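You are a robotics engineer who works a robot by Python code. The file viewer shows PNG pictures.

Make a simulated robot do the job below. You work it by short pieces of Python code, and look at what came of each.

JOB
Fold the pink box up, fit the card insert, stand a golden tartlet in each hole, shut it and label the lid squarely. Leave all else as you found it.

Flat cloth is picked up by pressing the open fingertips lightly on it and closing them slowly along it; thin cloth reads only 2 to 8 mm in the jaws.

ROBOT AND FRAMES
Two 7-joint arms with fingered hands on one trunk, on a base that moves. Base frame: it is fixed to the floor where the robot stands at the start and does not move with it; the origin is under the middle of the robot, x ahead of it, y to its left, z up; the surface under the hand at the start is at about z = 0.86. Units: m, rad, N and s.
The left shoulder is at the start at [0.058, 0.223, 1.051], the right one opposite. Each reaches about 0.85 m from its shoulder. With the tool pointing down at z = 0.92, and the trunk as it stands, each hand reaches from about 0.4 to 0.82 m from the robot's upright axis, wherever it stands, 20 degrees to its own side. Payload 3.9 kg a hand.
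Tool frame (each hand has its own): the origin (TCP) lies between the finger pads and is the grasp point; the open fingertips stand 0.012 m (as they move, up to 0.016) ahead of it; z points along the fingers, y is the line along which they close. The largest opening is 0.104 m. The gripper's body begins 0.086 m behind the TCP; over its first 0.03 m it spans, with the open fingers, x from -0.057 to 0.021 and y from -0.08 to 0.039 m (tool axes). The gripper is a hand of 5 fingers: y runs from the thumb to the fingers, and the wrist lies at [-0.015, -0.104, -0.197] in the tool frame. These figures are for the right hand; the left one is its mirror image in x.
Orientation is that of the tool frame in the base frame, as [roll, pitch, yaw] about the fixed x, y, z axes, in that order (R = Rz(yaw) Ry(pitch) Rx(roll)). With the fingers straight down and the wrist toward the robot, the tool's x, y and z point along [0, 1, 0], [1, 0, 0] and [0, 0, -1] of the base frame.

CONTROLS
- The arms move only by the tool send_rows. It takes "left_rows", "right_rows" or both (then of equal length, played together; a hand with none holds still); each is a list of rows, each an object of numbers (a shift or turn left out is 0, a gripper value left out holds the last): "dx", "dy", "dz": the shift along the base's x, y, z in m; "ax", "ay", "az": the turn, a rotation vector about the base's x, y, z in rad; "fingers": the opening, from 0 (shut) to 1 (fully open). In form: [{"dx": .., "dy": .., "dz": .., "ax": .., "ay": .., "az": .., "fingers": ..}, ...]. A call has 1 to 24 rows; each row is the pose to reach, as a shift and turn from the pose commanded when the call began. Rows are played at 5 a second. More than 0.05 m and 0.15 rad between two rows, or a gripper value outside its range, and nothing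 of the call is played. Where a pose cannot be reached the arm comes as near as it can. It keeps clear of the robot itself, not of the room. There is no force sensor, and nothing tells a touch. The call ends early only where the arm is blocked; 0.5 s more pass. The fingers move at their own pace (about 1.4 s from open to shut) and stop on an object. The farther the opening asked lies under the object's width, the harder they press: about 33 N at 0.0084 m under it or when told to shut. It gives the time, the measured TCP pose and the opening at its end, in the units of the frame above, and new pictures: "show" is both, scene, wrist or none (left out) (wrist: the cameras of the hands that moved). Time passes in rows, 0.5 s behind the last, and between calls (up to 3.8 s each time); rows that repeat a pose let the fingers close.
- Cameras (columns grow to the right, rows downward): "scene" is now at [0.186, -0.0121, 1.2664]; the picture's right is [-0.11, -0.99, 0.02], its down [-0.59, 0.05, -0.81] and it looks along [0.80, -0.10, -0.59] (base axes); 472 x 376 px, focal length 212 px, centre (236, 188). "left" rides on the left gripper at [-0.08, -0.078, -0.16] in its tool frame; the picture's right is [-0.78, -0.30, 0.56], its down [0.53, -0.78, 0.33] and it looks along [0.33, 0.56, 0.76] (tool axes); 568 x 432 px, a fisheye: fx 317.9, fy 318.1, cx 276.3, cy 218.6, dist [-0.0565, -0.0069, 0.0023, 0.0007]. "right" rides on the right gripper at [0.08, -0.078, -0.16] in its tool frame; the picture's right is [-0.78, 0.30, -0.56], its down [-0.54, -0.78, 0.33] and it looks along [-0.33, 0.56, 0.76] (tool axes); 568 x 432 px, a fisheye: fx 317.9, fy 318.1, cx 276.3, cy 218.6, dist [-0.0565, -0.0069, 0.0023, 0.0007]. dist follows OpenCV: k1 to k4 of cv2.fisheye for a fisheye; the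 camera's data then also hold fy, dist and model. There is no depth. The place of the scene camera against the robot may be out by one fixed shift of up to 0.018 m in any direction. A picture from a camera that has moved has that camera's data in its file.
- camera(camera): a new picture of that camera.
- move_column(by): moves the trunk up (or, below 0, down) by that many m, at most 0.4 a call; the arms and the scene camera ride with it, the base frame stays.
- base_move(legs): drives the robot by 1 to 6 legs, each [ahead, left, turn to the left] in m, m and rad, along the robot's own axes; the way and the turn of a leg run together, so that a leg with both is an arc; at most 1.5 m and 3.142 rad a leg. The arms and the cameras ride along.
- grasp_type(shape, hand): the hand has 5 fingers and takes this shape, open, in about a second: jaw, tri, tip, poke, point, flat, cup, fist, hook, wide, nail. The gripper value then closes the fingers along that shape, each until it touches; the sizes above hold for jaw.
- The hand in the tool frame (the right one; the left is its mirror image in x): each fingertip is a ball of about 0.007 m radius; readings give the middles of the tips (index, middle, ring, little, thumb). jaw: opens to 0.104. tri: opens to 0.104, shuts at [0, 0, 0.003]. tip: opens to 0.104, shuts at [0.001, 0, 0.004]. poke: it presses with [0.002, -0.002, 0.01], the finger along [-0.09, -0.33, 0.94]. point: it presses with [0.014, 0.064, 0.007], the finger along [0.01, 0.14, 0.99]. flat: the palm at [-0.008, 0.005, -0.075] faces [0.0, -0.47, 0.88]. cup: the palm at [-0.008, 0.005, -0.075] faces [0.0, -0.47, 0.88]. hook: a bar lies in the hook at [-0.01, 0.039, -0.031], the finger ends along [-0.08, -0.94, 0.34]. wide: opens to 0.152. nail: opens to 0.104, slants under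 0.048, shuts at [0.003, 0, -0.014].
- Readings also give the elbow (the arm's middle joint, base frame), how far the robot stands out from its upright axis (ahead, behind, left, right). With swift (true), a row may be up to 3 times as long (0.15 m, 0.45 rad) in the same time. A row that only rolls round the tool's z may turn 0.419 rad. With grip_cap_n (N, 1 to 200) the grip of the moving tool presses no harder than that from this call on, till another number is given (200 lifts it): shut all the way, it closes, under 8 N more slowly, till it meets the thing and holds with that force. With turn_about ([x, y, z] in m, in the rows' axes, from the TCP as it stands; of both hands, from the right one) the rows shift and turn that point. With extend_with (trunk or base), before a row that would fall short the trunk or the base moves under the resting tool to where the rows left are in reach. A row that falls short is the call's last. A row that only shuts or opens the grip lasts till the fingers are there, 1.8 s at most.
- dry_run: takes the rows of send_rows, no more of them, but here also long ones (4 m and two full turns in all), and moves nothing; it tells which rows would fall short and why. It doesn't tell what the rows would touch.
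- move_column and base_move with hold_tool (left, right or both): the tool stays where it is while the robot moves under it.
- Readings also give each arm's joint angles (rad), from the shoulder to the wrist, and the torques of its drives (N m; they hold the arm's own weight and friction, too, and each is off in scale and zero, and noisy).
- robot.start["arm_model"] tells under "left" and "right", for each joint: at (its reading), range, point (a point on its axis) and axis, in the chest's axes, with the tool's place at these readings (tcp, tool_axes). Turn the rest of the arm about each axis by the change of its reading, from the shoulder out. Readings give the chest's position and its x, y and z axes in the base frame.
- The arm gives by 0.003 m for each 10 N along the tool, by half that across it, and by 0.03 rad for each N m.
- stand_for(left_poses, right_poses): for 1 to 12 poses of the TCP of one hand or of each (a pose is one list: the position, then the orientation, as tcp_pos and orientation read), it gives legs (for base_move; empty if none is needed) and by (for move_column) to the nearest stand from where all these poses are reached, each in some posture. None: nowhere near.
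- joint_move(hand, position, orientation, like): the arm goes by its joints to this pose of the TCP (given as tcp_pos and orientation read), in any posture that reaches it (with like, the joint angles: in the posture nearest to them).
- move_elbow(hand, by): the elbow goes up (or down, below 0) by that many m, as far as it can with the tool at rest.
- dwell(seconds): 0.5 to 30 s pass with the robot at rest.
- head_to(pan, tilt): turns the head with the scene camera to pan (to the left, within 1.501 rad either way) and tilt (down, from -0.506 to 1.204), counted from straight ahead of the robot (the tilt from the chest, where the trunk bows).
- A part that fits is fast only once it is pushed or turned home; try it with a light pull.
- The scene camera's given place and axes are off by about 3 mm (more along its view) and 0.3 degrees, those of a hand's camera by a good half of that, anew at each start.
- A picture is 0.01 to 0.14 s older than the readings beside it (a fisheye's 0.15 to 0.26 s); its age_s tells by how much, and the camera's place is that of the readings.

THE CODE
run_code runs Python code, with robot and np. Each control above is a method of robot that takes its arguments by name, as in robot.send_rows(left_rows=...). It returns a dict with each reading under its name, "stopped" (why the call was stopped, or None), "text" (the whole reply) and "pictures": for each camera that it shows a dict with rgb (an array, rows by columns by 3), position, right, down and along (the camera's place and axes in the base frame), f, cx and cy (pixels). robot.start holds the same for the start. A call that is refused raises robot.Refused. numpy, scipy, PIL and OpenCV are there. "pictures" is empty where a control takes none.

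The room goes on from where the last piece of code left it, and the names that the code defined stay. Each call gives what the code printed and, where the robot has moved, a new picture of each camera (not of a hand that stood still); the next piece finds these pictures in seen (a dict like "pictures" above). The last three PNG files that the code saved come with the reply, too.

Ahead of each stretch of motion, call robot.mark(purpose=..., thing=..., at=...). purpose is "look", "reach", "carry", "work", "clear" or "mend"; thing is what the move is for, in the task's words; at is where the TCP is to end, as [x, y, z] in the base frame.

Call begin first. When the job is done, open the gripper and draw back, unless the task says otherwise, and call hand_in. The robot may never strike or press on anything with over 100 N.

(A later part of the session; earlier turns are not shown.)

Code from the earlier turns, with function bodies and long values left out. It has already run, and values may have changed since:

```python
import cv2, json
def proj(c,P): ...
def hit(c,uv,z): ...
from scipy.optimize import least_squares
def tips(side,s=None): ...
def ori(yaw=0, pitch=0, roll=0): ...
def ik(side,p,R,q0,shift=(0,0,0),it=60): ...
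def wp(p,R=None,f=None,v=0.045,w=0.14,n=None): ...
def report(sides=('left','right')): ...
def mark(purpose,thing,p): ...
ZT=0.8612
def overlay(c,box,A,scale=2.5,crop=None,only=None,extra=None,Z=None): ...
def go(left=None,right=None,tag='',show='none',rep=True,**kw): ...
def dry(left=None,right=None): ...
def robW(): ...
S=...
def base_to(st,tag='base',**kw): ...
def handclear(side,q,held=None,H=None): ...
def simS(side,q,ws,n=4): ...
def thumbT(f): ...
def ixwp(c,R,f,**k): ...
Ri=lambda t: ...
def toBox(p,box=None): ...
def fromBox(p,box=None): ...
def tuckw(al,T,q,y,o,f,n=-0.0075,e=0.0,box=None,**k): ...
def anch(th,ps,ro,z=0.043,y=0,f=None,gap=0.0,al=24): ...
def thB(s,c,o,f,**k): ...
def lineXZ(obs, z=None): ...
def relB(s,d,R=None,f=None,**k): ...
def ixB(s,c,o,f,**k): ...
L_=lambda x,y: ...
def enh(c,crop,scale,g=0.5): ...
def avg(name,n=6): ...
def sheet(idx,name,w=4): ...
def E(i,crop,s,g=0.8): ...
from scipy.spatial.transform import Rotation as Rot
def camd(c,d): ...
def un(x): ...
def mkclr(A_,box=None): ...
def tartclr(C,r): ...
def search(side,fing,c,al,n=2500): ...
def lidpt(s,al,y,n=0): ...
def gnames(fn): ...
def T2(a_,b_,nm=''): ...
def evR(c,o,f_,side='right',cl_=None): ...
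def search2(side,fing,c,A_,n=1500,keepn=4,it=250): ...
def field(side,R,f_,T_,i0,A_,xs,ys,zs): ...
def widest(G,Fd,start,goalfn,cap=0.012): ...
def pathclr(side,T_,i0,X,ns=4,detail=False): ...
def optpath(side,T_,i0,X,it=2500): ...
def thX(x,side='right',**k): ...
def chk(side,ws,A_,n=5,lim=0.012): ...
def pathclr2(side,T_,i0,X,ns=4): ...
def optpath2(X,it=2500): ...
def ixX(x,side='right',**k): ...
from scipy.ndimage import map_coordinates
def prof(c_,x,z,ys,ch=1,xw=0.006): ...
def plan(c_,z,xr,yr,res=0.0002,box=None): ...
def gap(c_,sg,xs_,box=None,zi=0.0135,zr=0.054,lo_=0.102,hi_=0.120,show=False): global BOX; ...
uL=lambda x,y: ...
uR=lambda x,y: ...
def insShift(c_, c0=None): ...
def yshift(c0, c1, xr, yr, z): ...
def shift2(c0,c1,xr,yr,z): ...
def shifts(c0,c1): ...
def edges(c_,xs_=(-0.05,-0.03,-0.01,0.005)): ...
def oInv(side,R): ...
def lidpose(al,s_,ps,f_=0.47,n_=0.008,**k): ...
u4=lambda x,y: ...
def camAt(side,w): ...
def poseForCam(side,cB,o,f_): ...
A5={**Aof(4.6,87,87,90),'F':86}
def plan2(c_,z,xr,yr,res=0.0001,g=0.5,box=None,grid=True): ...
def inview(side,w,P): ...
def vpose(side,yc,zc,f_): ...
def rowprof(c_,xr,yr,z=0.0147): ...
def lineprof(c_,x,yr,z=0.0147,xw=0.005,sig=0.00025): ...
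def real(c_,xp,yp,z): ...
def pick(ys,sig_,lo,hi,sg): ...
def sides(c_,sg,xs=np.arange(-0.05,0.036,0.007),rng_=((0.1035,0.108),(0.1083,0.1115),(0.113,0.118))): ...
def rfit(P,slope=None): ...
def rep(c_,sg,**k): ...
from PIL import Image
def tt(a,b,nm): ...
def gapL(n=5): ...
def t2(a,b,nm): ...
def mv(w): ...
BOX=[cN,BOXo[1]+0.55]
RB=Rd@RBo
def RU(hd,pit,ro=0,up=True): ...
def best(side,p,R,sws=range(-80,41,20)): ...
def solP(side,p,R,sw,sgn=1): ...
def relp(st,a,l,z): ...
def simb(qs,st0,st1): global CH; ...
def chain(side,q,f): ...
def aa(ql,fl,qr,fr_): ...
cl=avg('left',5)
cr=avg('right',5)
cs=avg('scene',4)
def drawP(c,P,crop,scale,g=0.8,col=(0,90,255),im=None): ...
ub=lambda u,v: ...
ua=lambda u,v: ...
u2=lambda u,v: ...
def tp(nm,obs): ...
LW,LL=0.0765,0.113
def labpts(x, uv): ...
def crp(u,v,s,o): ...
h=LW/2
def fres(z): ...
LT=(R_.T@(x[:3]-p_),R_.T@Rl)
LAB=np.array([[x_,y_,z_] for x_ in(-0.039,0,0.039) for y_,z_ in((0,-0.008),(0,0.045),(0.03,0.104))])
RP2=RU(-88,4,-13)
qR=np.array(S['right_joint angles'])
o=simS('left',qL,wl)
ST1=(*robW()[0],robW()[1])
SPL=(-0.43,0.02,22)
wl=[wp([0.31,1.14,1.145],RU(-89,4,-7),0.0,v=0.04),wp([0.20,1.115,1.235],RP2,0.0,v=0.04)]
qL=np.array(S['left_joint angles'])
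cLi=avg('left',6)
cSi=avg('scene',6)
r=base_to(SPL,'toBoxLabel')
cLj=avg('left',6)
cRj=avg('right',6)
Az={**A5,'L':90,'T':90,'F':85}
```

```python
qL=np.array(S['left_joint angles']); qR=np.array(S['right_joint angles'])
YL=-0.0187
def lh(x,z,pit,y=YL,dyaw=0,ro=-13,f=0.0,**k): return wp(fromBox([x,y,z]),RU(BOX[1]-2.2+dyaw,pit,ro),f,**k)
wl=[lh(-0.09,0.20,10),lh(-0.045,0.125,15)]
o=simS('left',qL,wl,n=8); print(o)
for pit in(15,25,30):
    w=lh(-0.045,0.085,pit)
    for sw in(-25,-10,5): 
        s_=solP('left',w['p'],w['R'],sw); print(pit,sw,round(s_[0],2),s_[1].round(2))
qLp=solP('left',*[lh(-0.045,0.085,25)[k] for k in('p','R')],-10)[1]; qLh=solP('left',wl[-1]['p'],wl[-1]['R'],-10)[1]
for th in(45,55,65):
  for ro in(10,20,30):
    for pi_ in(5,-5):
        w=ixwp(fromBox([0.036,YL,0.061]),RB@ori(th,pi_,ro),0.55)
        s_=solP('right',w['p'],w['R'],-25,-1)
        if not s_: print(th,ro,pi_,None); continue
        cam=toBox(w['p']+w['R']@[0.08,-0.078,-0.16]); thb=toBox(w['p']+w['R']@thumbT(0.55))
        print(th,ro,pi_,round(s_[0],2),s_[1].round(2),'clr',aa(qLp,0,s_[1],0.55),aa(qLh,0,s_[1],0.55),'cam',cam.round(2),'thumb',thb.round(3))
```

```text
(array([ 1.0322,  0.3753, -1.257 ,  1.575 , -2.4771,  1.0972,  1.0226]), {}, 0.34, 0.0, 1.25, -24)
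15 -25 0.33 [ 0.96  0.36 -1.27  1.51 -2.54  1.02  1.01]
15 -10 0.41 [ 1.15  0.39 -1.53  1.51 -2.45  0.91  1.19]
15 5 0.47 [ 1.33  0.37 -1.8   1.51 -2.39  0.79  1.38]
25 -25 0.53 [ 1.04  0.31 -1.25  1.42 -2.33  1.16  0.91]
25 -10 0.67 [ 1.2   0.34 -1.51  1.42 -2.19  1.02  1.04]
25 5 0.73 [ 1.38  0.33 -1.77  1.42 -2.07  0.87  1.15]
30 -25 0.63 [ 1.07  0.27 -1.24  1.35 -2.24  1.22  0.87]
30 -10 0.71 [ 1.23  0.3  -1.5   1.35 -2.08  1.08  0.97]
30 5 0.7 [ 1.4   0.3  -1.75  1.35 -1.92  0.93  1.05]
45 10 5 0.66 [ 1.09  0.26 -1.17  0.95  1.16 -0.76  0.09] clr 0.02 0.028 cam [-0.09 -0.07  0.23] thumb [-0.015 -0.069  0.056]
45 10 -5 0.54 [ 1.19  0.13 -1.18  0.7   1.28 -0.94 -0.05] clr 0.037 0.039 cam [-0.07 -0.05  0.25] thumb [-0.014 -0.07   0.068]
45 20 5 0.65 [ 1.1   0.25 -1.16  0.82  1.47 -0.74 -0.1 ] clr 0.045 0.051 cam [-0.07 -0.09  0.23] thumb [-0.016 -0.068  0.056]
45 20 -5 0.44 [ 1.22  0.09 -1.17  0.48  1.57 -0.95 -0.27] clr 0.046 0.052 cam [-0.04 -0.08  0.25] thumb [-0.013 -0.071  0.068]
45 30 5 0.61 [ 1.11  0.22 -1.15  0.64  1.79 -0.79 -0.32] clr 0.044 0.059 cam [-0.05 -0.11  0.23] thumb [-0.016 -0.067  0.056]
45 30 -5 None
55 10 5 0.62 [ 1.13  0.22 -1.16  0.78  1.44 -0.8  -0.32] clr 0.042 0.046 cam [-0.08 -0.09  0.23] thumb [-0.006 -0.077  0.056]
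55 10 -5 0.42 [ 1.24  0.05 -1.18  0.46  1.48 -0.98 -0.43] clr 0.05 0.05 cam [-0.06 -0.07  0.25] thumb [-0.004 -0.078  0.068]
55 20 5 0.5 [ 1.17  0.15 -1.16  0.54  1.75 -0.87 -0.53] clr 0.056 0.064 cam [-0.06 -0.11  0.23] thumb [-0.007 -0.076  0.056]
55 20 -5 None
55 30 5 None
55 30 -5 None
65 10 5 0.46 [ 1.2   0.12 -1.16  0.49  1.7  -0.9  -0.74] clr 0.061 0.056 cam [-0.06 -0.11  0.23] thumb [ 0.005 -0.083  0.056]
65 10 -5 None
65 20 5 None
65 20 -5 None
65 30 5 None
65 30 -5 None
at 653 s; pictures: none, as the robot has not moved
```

```python
RRp=RB@ori(48,-2,18)
wl=[lh(-0.12,0.26,7,y=0.07,v=0.045),lh(-0.06,0.16,13,v=0.04),lh(-0.043,0.112,15,v=0.02)]
wr=[ixwp(fromBox([0.04,-0.085,0.10]),RRp,0.6,n=10)]
o=simS('left',qL,wl,n=8); print(o); o2=simS('right',qR,wr,n=8); print(o2, aa(o[0],0,o2[0],0.6))
print(dry(left=wl,right=wr))
mark('carry','label',wl[-1]['p'])
go(left=wl,right=wr,tag='hovLabel')
print(S['left_fingertips'])
def shots():
    global cl,cr,cs
    cl=avg('left',6); cr=avg('right',6); cs=avg('scene',4)
TG=np.array([[0.0535,YL+h,0.054],[0.0535,YL-h,0.054],[-0.0595,YL-h,0.054],[-0.0595,YL+h,0.054]])
shots()
Image.fromarray(drawP(cr,fromBox(TG),(40,40,380,380),3,1.3)).save('a.png'); Image.fromarray(drawP(cl,fromBox(TG),(200,130,480,380),4,1.3)).save('b.png'); Image.fromarray(drawP(cs,fromBox(TG),(170,120,290,220),9,1.3)).save('c.png')
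```

```text
(array([ 1.0121,  0.3666, -1.2606,  1.5469, -2.4939,  1.0702,  1.0149]), {}, 0.37, 0.0, 1.21, -24)
(array([ 1.1741,  0.3682, -1.1066,  0.8775,  1.5063, -1.0104, -0.1826]), {}, 0.77, 0.0, -1.01, -25) 0.089
left every row is in reach
right every row is in reach
True
hovLabel rows 12 t 656.8
left tcp [0.0856 0.2041 0.9722] meas-cmd mm [ 0.8  1.7 -1. ] rot deg [ 0.3 -0.3  0.1] w 0.0039 q [1.004, 0.379, -1.255, 1.573, -2.513, 1.08, 1.025] elbow [-0.31  0.4   1.11]
   tips [[0.0866, 0.2054, 0.9686], [0.0308, 0.1946, 0.991], [0.0258, 0.1779, 0.9981], [0.0226, 0.1663, 1.0032], [0.0887, 0.2066, 0.9771]]
right tcp [0.154  0.1098 0.9638] meas-cmd mm [ 2.5 -2.5 -2.5] rot deg [ 0.2  0.4 -0. ] w 0.0616 q [1.161, 0.375, -1.082, 0.899, 1.487, -1.019, -0.175] elbow [-0.08 -0.21  1.16]
   tips [[0.1757, 0.1413, 0.9593], [0.1707, 0.0929, 1.0064], [0.1836, 0.081, 1.0079], [0.1939, 0.0726, 1.0109], [0.1299, 0.0786, 0.9626]]
[[-0.0019, 0.0029, 0.002], [0.0077, -0.0026, -0.0581], [0.0249, -0.0043, -0.0655], [0.0369, -0.0056, -0.0704], [-0.0011, -0.006, 0.0019]]
at 657 s; pictures: scene, right, left, a.png, b.png, c.png
```

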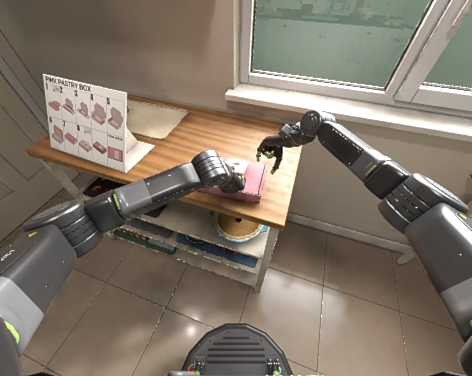

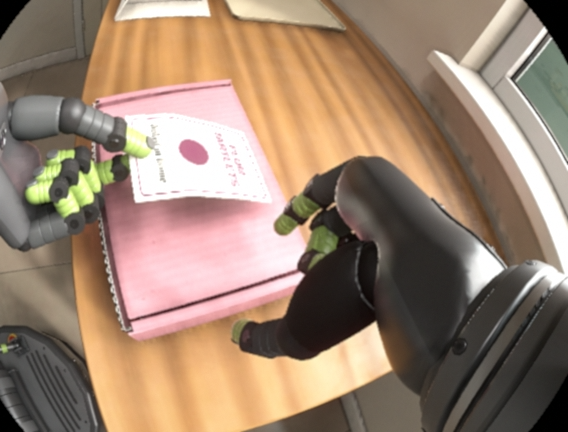

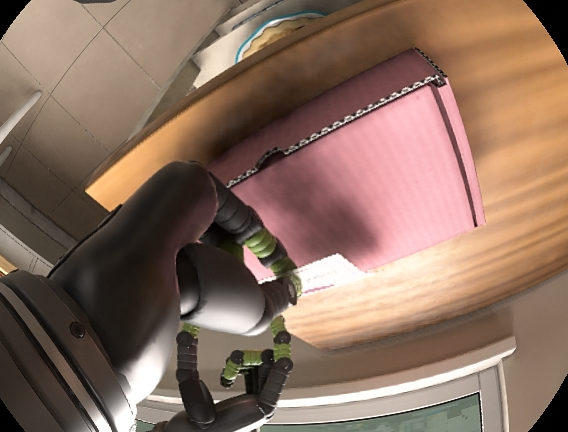

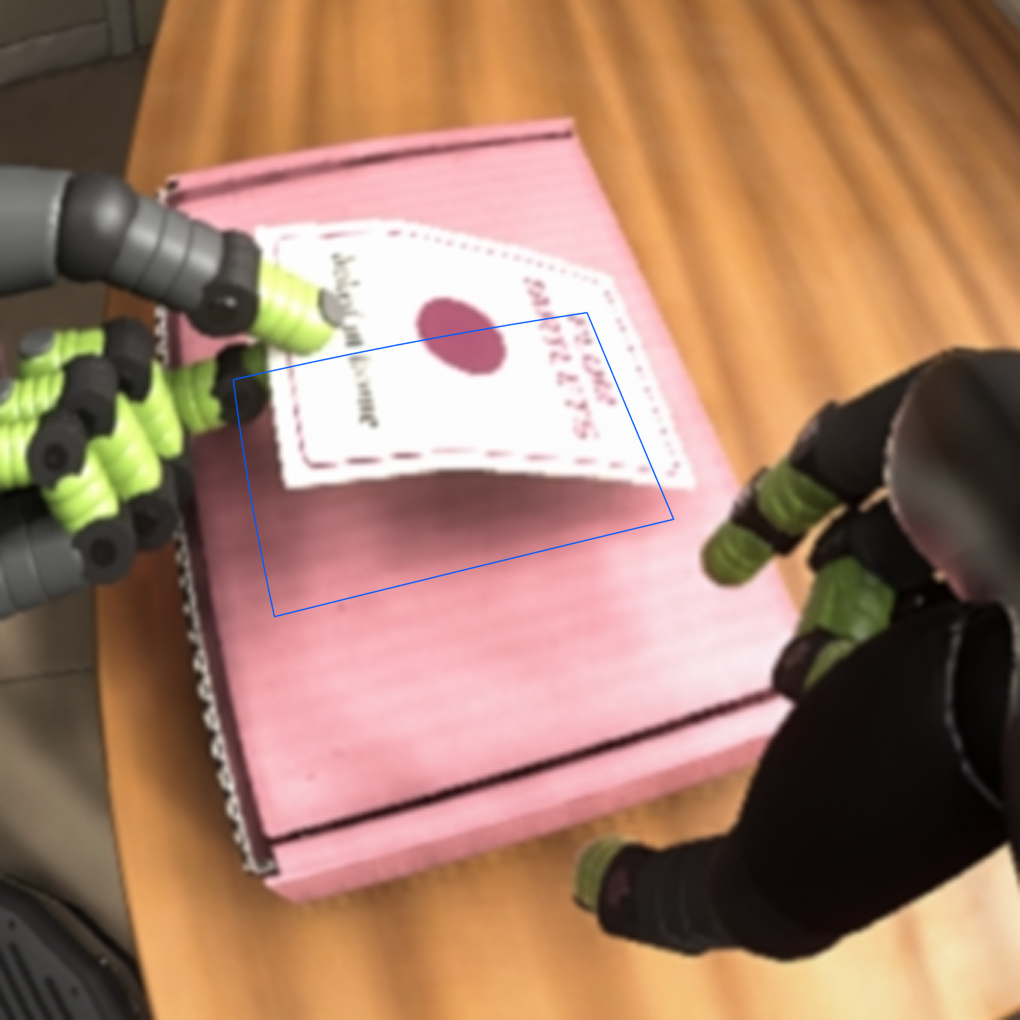

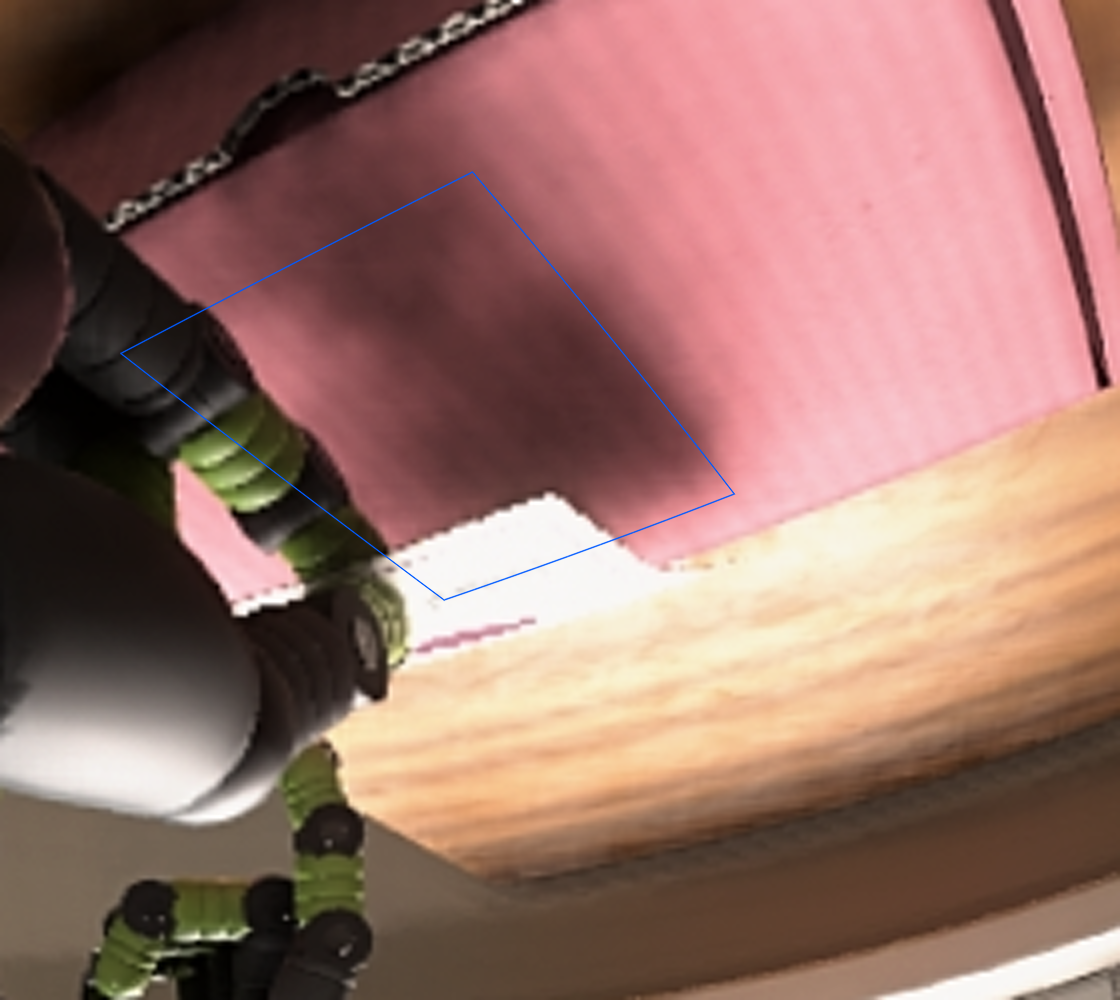

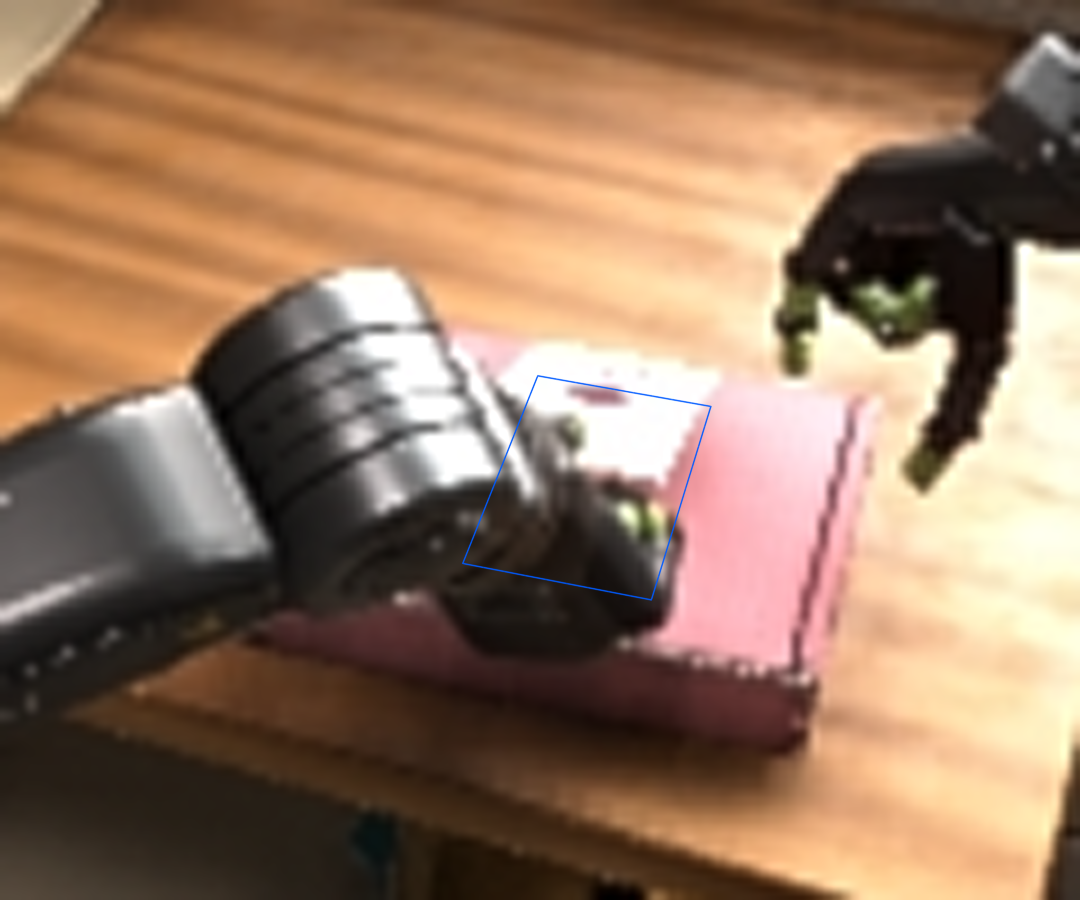

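```python
def lab3(x,uv):
    # box frame; x: near-edge middle(3), roll,pitch,yaw (rad), droop1, droop2, scale
    R=Rot.from_euler('xyz',x[3:6]).as_matrix(); s=LL*x[8]/3; uv=np.atleast_2d(uv); u=uv[:,0]*h*x[9]; t=uv[:,1]*3
    a=np.clip(t,None,1)*s; b=np.clip(t-1,0,1)*s; c=np.clip(t-2,0,None)*s
    q=np.c_[a+b*np.cos(x[6])+c*np.cos(x[6]+x[7]),u,-b*np.sin(x[6])-c*np.sin(x[6]+x[7])]
    return x[:3]+q@R.T
def edgefind(c,P,Pout,sgn,ch=(0,1,0),rng=4,sig=0.6):
    uv=np.array(proj(c,fromBox(P))); n=np.array(proj(c,fromBox(Pout[0])))-uv; t=np.array(proj(c,fromBox(Pout[1])))-uv; t/=np.linalg.norm(t,axis=1)[:,None]
    nn=np.c_[-t[:,1],t[:,0]]; nn*=np.sign((nn*n).sum(1))[:,None]; im=c['rgb'].astype(float)@np.array(ch,float); ds=np.arange(-rng,rng+0.01,0.1); out=[]; st=[]
    for p,n_,t_ in zip(uv,nn,t):
        v=np.mean([map_coordinates(im,(p+k*t_+ds[:,None]*n_).T[::-1],order=1) for k in(-1.5,-0.5,0.5,1.5)],0)
        g=np.gradient(cv2.GaussianBlur(v[None],(0,0),sigmaX=sig/0.1,sigmaY=1e-3)[0])*sgn; i=np.argmax(g); out.append(p+ds[i]*n_); st.append(g[i]*10)
    return np.array(out),nn,np.array(st)
def lidz(x): return 0.0555-0.003*(0.079-x)/0.155
def lidP(b,uv):
    uv=np.atleast_2d(uv); q=np.c_[uv[:,1]*b[3],uv[:,0]*b[4]]; c_,s_=np.cos(b[2]),np.sin(b[2]); xy=q@np.array([[c_,s_],[-s_,c_]])+b[:2]; return np.c_[xy,lidz(xy[:,0])]
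def fitlid(c,b,sides_):
    K=np.vstack([s_[0] for s_ in sides_]); O=np.vstack([np.tile(s_[1],(len(s_[0]),1)) for s_ in sides_]); T=O[:,::-1]
    for it in range(3):
        e,nn,st=edgefind(c,lidP(b,K),(lidP(b,K+0.01*O),lidP(b,K+0.01*T)),-1,rng=(6,3,2)[it])
        so=least_squares(lambda b_:((np.array(proj(c,fromBox(lidP(b_,K))))-e)*nn).sum(1),b,loss='soft_l1',f_scale=0.3,x_scale=0.001); b=so.x
    print('lid c',(b[:2]*1000).round(1),'yaw',np.degrees(b[2]).round(2),'half',(b[3:]*1000).round(1),'res',np.median(np.abs(so.fun)).round(2)); return b
ln=lambda a,b,n=12:np.linspace(a,b,n)
SID=[(ln([1,-0.9],[1,0.9]),[1,0]),(ln([-1,-0.9],[-1,0.7]),[-1,0]),(ln([-0.9,-1],[-0.3,-1]),[0,-1]),(ln([0.75,-1],[0.95,-1],4),[0,-1]),(ln([-0.4,1],[0.9,1]),[0,1])]
bl=fitlid(cr,np.array([0,0.0,0,0.0775,0.1085]),SID)
def fitlab(c,x,K,O,pinch=None,free=range(8),rngs=(8,4,2),extra=()):
    T=O[:,::-1]; free=list(free)
    def un(z): y=x.copy(); y[free]=z; return y
    for r_ in rngs:
        e,nn,st=edgefind(c,lab3(x,K),(lab3(x,K+0.01*O),lab3(x,K+0.01*T)),-1,rng=r_); w=(st>2)*1.0
        def f(z):
            y=un(z); r=((np.array(proj(c,fromBox(lab3(y,K))))-e)*nn).sum(1)*w
            return np.r_[r,np.ravel([proj(cc,fromBox(lab3(y,k)[0]))-uv for cc,k,uv in extra])*0.3]
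        so=least_squares(f,x[free],loss='soft_l1',f_scale=0.3,x_scale=np.r_[[0.001]*3,[0.01]*7][free]); x=un(so.x)
    print('label',(x[:3]*1000).round(1),'rpy',np.degrees(x[3:6]).round(2),'droop',np.degrees(x[6:8]).round(1),'sc',x[8:].round(3),'res',np.median(np.abs(so.fun)).round(2),so.fun[len(K):].round(1))
    print('corners',(lab3(x,[[1,1],[-1,1],[1,0],[-1,0]])*1000).round(1).tolist()); return x
KL=np.vstack([ln([1,0.03],[1,0.97],18),ln([-1,0.03],[-1,0.97],18),ln([-0.9,1],[0.9,1],12),ln([-0.9,0],[-0.45,0],5),ln([0.8,0],[0.92,0],2)])
OL=np.vstack([np.tile(o_,(n_,1)) for o_,n_ in(([1,0],18),([-1,0],18),([0,1],12),([0,-1],7))])
man=[([1,0],(256,229)),([-1,0],(286,488)),([1,1],(610,276)),([-1,1],(693,488)),([1,1/3],(395,219)),([-1,1/3],(462,470))]
x=np.array([-0.05,YL,0.112,0,0.1,0,0.35,0.1,1,1])
so=least_squares(lambda z:np.ravel([proj(cr,fromBox(lab3(np.r_[z,1,1],k)[0]))-crp(*uv,3,(40,40)) for k,uv in man]),x[:8],x_scale=np.r_[[0.001]*3,[0.01]*5]); x[:8]=so.x; print(so.fun.round(1))
ex=[(cl,[1,0],crp(550,492,4,(200,130))),(cl,[1,1/3],crp(662,571,4,(200,130)))]
xl=fitlab(cr,x,KL,OL,rngs=(3,2),extra=ex)
print('tips',[toBox(t).round(4) for t in tips('left')[[0,4]]])
im=drawP(cr,fromBox(lab3(xl,[[1,0],[1,1/3],[1,2/3],[1,1],[-1,1],[-1,2/3],[-1,1/3],[-1,0]])),(70,60,330,350),4,1.3)
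im=drawP(cr,fromBox(lidP(bl,[[1,1],[1,-1],[-1,-1],[-1,1]])),(70,60,330,350),4,im=im,col=(0,200,0)); Image.fromarray(im).save('a.png')
```

```text
lid c [ 0.2 -3.5] yaw 0.13 half [ 76.1 107.7] res 0.19
[-0.1 -0.4  0.6  0.5 -0.7 -0.3  0.7  0.5  0.5  0.3 -1.1 -0.6]
label [-48.  -17.6 111.9] rpy [ 0.17  7.95 -1.79] droop [16.7  4.3] sc [1. 1.] res 0.14 [ 0.3  1.6 -0.8  1.4]
corners [[57.7, 17.4, 72.9], [55.3, -59.0, 72.7], [-46.8, 20.6, 112.1], [-49.2, -55.8, 111.8]]
tips [array([-0.0409, -0.0159,  0.1074]), array([-0.0387, -0.0148,  0.1159])]
at 657 s; pictures: a.png
```

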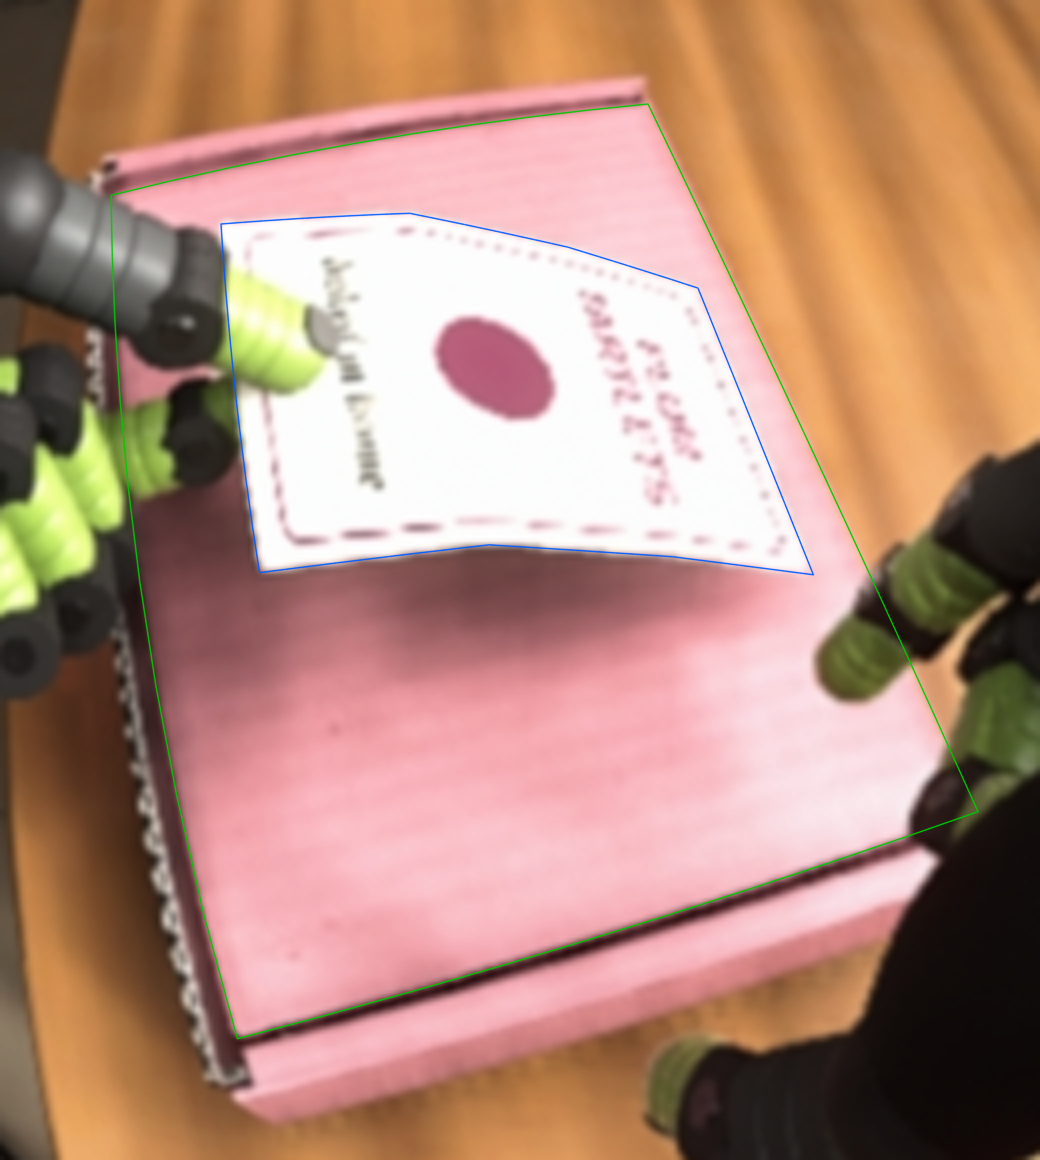

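```python
LH=dict(x=-0.0455,y=YL-0.0049,z=0.0985,pit=15,dyaw=1.9)
wl=[lh(LH['x'],LH['z'],LH['pit'],y=LH['y'],dyaw=LH['dyaw'],n=3)]
mark('carry','label',wl[-1]['p'])
go(left=wl,tag='hovLabel2')
shots()
bl=fitlid(cr,bl,SID)
x=xl.copy(); x[:3]+=[-0.0025,-0.0049,-0.0135]; x[5]+=np.radians(1.9)
xl2=fitlab(cr,x,KL,OL)
def showfit(x,b,fn='a.png',crop=(70,60,330,350)):
    im=drawP(cr,fromBox(lab3(x,[[1,0],[1,1/3],[1,2/3],[1,1],[-1,1],[-1,2/3],[-1,1/3],[-1,0]])),crop,4,1.3)
    im=drawP(cr,fromBox(lidP(b,[[1,1],[1,-1],[-1,-1],[-1,1]])),crop,4,im=im,col=(0,200,0)); Image.fromarray(im).save(fn)
showfit(xl2,bl)
Image.fromarray(drawP(cl,fromBox(lab3(xl2,[[1,0],[1,1/3],[1,2/3],[1,1],[-1,1],[-1,2/3],[-1,1/3],[-1,0]])),(230,180,450,340),5,1.3)).save('b.png')
```

```text
hovLabel2 rows 3 t 657.8
left tcp [0.0824 0.1987 0.9596] meas-cmd mm [-0.3  1.4 -0.1] rot deg [ 0.4 -0.2  0.4] w 0.0039 q [0.976, 0.354, -1.262, 1.559, -2.569, 1.087, 1.075] elbow [-0.31  0.39  1.11]
   tips [[0.0834, 0.2, 0.956], [0.0281, 0.187, 0.9785], [0.0238, 0.1702, 0.9856], [0.021, 0.1585, 0.9907], [0.0855, 0.2013, 0.9645]]
lid c [ 0.6 -3.8] yaw -0.11 half [ 75.8 107.7] res 0.1
label [-51.  -23.4 101.9] rpy [ 0.01  8.21 -0.17] droop [17.8  3.7] sc [1. 1.] res 0.1 []
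corners [[52.9, 14.5, 61.3], [52.7, -62.0, 61.3], [-50.9, 14.8, 101.9], [-51.2, -61.7, 101.9]]
at 658 s; pictures: scene, left, a.png, b.png
```

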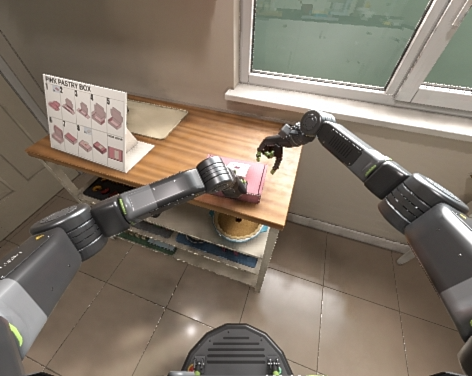

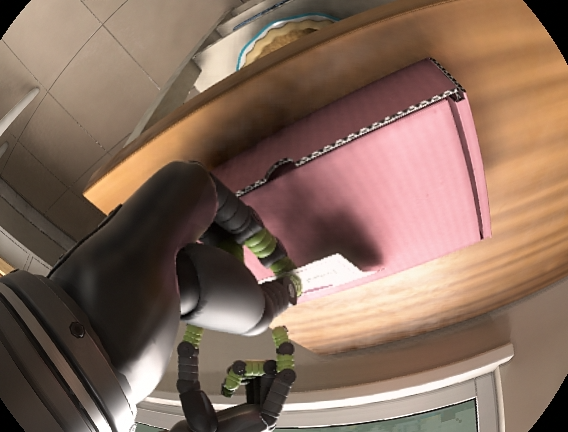

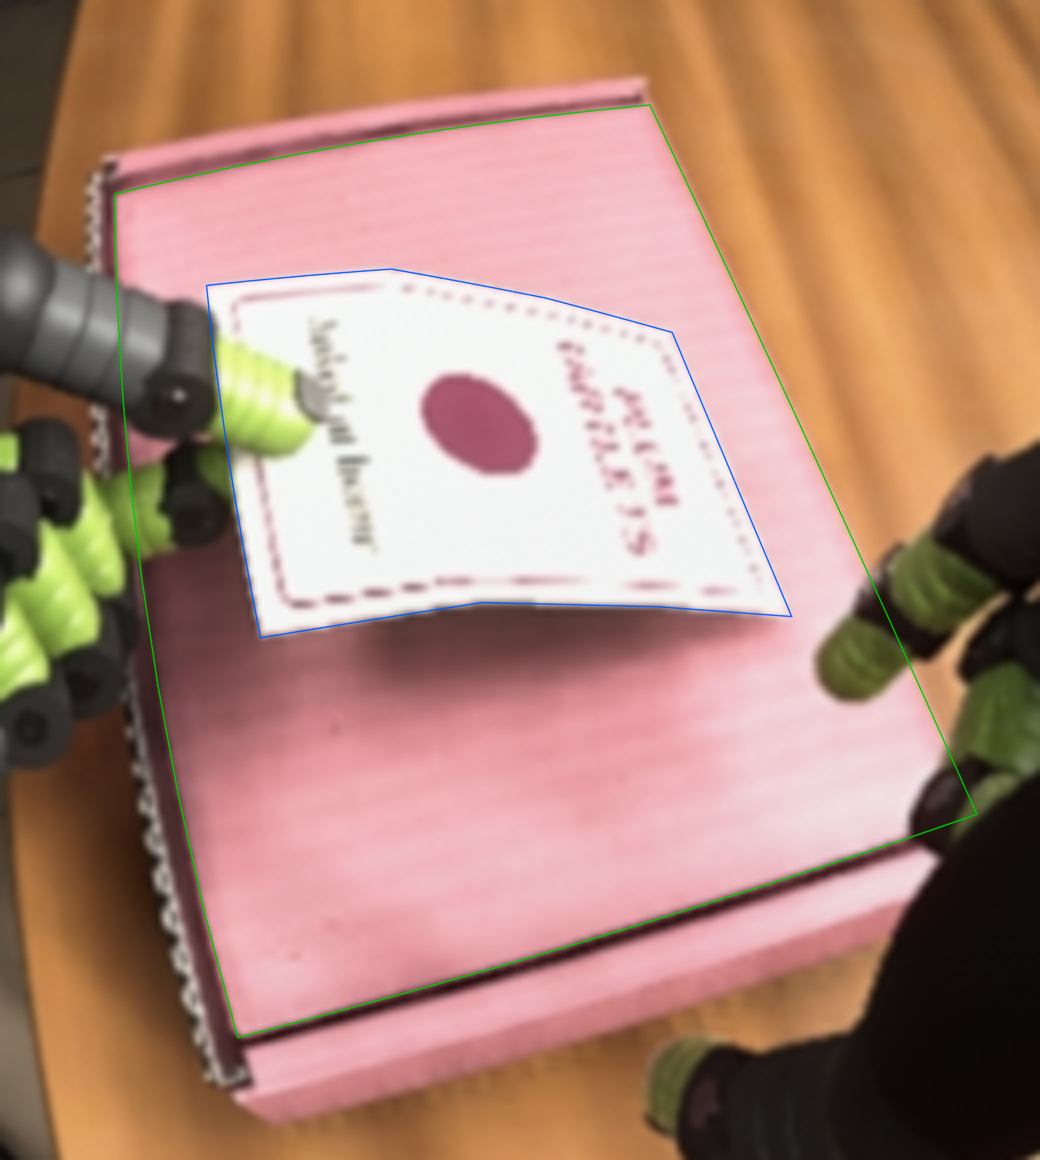

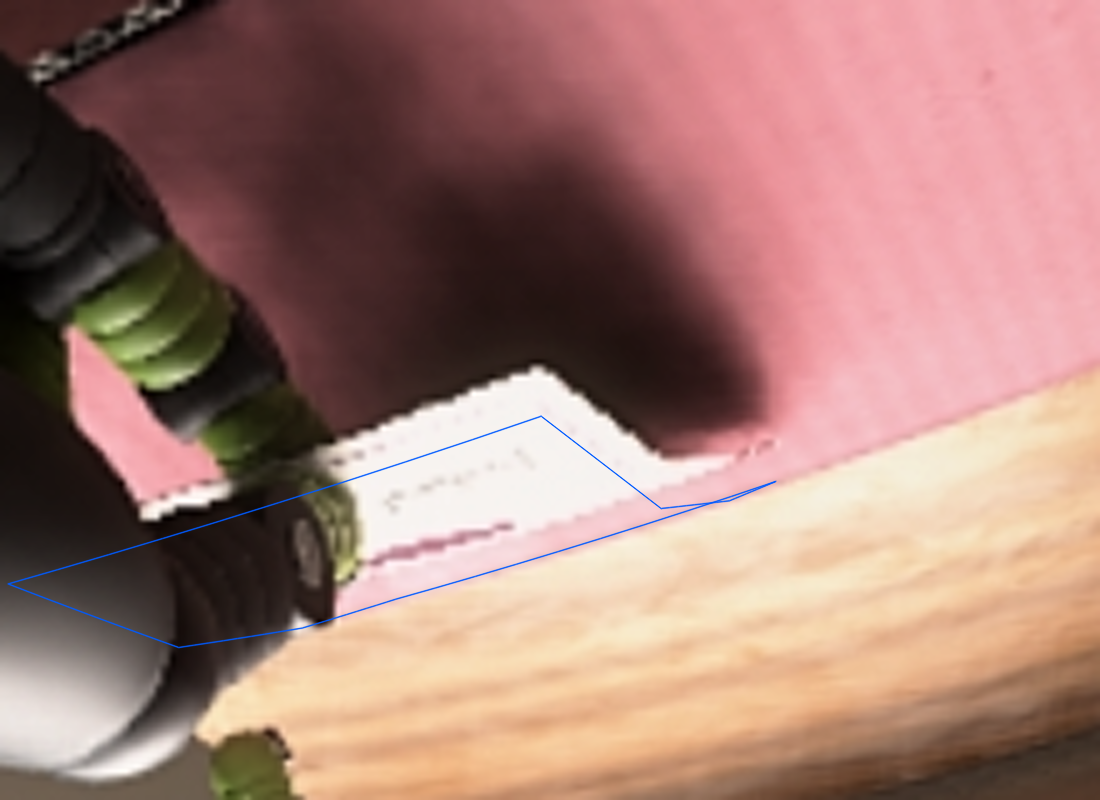

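```python
y_=LH['y']-0.0004
wl=[lh(-0.0455,0.094,15,y=y_,dyaw=1.9,n=2),lh(-0.0485,0.086,23,y=y_,dyaw=1.9,n=3),lh(-0.0495,0.0765,32,y=y_,dyaw=1.9,n=3)]
Az={**A5,'L':91,'T':90,'F':85}
print(chk('left',wl,Az))
qL=np.array(S['left_joint angles']); qR=np.array(S['right_joint angles'])
o=simS('left',qL,wl); wpin=ixwp(fromBox([0.036,-0.022,0.061]),RRp,0.6); o2=simS('right',qR,[wpin]); print(o,o2,aa(o[0],0,o2[0],0.6),aa(o[0],0,qR,0.6))
mark('carry','label',wl[-1]['p'])
go(left=wl,tag='labelDown')
shots()
bl=fitlid(cr,bl,SID)
x=xl2.copy(); x[:3]=[-0.054,-0.022,0.080]; x[4]=np.radians(25); x[6]=np.radians(-12); x[7]=np.radians(-12)
xl3=fitlab(cr,x,KL,OL)
showfit(xl3,bl)
Image.fromarray(drawP(cl,fromBox(lab3(xl3,[[1,0],[1,1/3],[1,2/3],[1,1],[-1,1],[-1,2/3],[-1,1/3],[-1,0]])),(230,200,450,380),5,1.3)).save('b.png')
```

```text
{'idx-F': (5.5, 2, 1.0), 'curl-F': (7.3, 2, 1.0), 'idx-L': (5.8, 2, 1.0), 'idx-T': (7.1, 2, 1.0)}
(array([ 1.0757,  0.2606, -1.2635,  1.3477, -2.2297,  1.244 ,  0.9214]), {}, 0.3, 0.0, 1.24, -24) (array([ 1.1596,  0.1676, -1.1057,  0.6601,  1.4619, -0.9304, -0.2283]), {}, 0.57, 0.0, -0.93, -28) 0.046 0.092
labelDown rows 8 t 659.9
left tcp [0.0792 0.1986 0.9373] meas-cmd mm [ 0.5  2.  -0.4] rot deg [ 0.3  0.1 -0.1] w 0.0039 q [1.059, 0.26, -1.239, 1.36, -2.255, 1.264, 0.915] elbow [-0.28  0.37  1.12]
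   tips [[0.0791, 0.1998, 0.9335], [0.0329, 0.1879, 0.9717], [0.0308, 0.1713, 0.9802], [0.0296, 0.1598, 0.9861], [0.0836, 0.2013, 0.9411]]
lid c [ 0.5 -3.5] yaw -0.09 half [ 75.8 107.7] res 0.11
label [-55.1 -22.1  77.9] rpy [ 2.63 30.37  2.9 ] droop [-16.5 -11.7] sc [1. 1.] res 0.2 []
corners [[50.5, 20.2, 49.8], [52.6, -56.2, 46.8], [-56.1, 16.1, 79.4], [-54.0, -60.3, 76.4]]
at 660 s; pictures: scene, left, a.png, b.png
```

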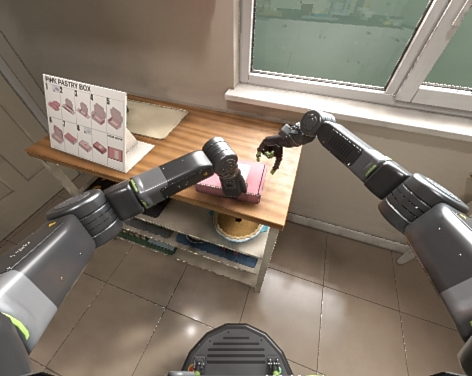

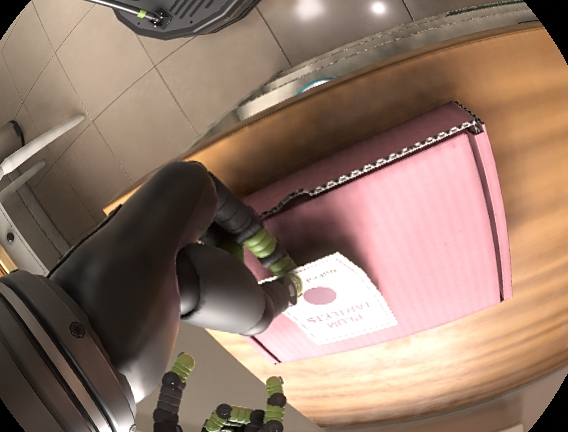

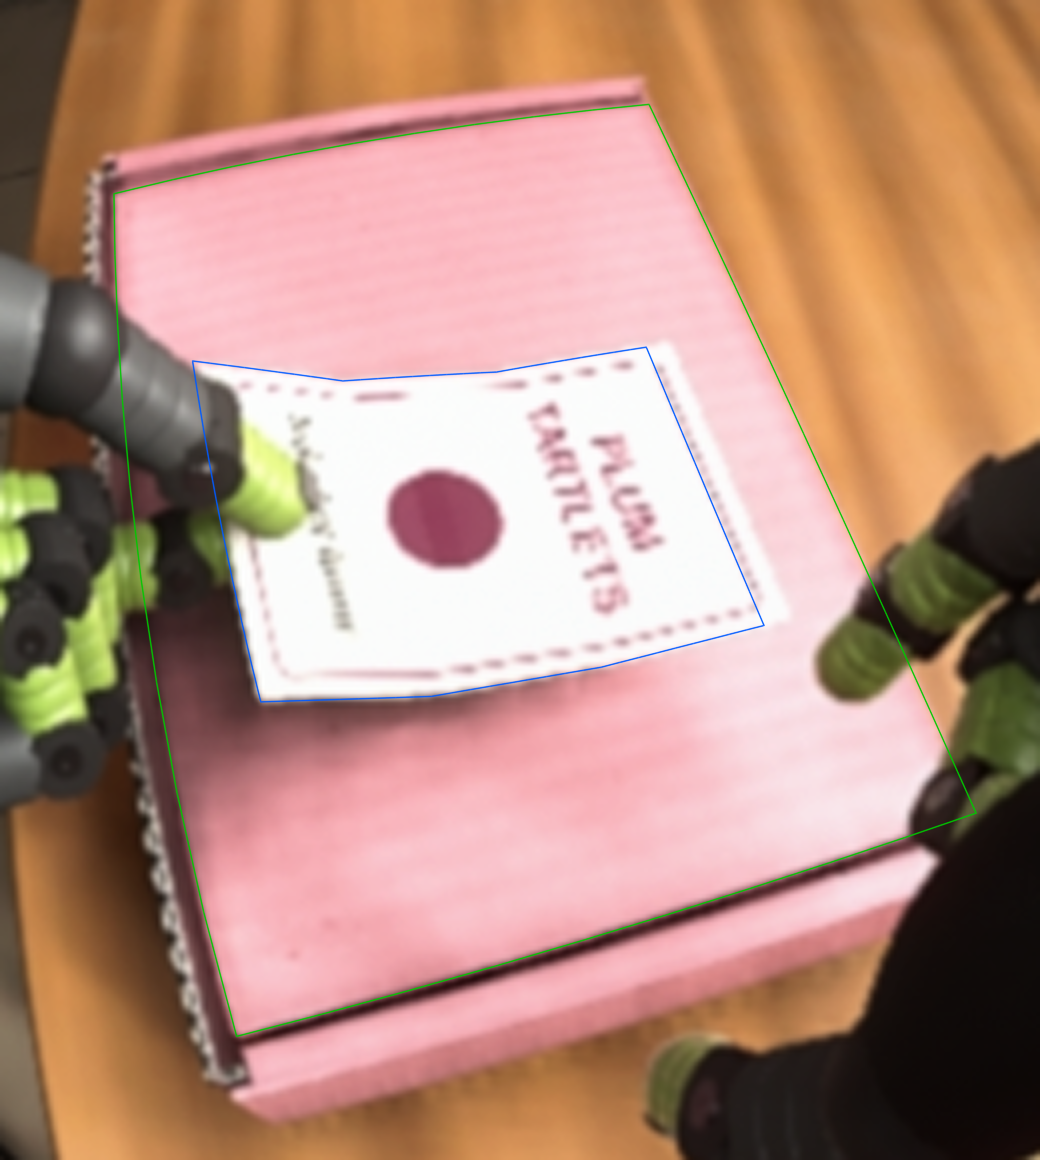

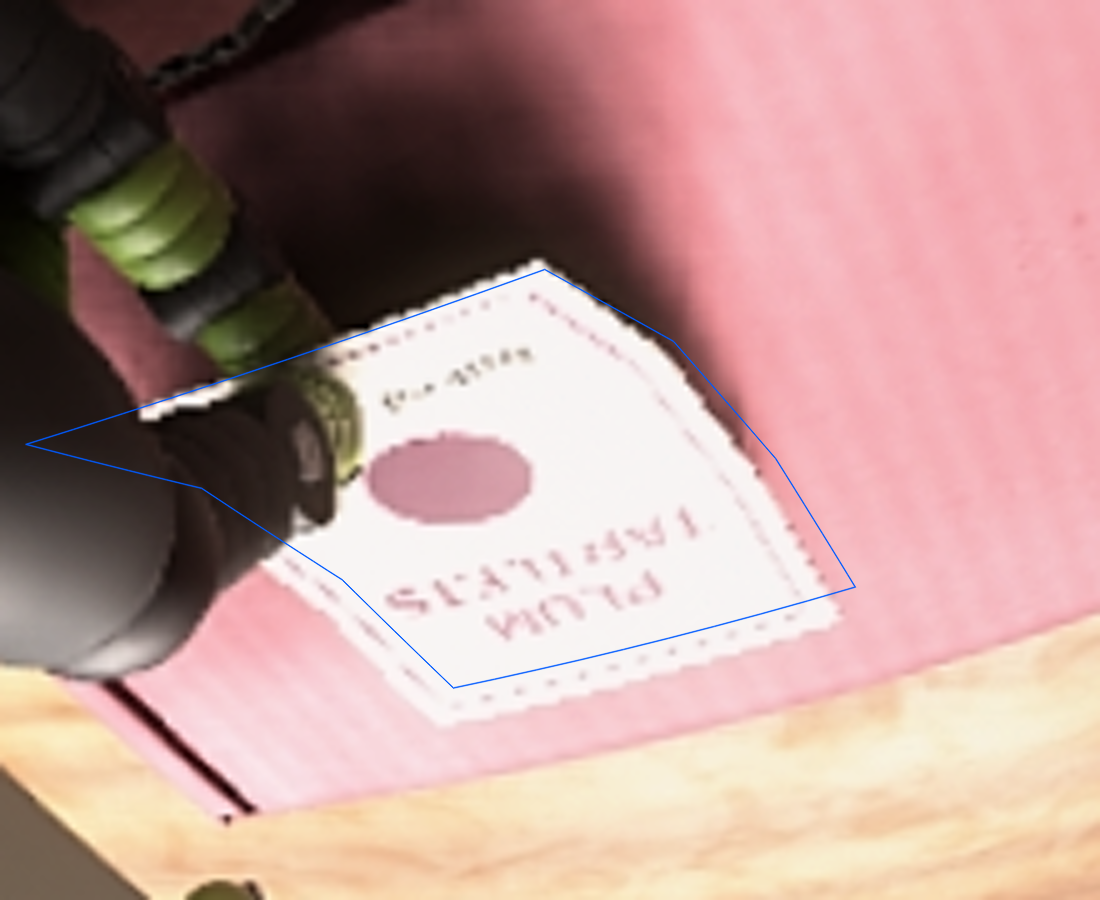

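```python
man=[(cr,[1,1],crp(668,341,4,(70,60))),(cr,[-1,1],crp(792,617,4,(70,60))),(cr,[1,0],crp(193,361,4,(70,60))),(cr,[-1,0],crp(261,702,4,(70,60))),(cr,[1,1/3],crp(343,380,4,(70,60))),(cr,[-1,1/3],crp(435,696,4,(70,60))),
 (cl,[1,1],crp(843,620,5,(230,200))),(cl,[-1,1],crp(440,727,5,(230,200))),(cl,[1,0],crp(538,259,5,(230,200))),(cl,[1,1/3],crp(662,343,5,(230,200)))]
x=xl3.copy()
so=least_squares(lambda z:np.ravel([proj(c_,fromBox(lab3(np.r_[z,1,1],k)[0]))-uv for c_,k,uv in man]),x[:8],x_scale=np.r_[[0.001]*3,[0.01]*5]); x[:8]=so.x; print(so.fun.round(1),x.round(4))
xl3=fitlab(cr,x,KL,OL,rngs=(1.5,1.5),extra=man[6:])
print((lab3(xl3,[[1,2/3],[-1,2/3],[1,1/3],[-1,1/3]])*1000).round(1))
showfit(xl3,bl)
for c_ in(cl,cr):
    print([ (toBox(hit(c2,uv,ZT+0.0535))*1000).round(1)[:2].tolist() for c2,k,uv in man if c2 is c_ and k[1]==1])
ims=[plan(c_,0.0535,(-0.09,0.09),(-0.13,0.13),0.00025) for c_ in(cl,)]
Image.fromarray(((ims[0]/255.)**2.2*255).astype(np.uint8)).save('b.png')
```

```text
[-1.9 -0.2 -2.1 -0.3  0.3  1.6 -0.6 -0.1  1.3  1.5  0.2  0.2  0.5  0.2 -0.2  0.7  0.6  0.7  0.6  1.1] [-0.0551 -0.0227  0.0778 -0.0025  0.4886  0.0194 -0.4176 -0.      1.      1.    ]
label [-54.6 -23.   78.6] rpy [-0.21 26.51  0.55] droop [-18.3  -7.2] sc [1. 1.] res 0.08 [-0.2  0.7 -0.4  0.6  0.2  0.8  0.2  1.3]
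corners [[53.7, 16.4, 55.7], [54.5, -60.1, 56.0], [-55.0, 15.3, 78.5], [-54.1, -61.2, 78.7]]
[[ 16.   16.   56.3]
 [ 16.9 -60.5  56.6]
 [-21.3  15.6  61.7]
 [-20.4 -60.9  61.9]]
[[53.7, 17.0], [54.9, -59.2]]
[[54.8, 18.1], [56.4, -58.8]]
at 660 s; pictures: a.png, b.png
```

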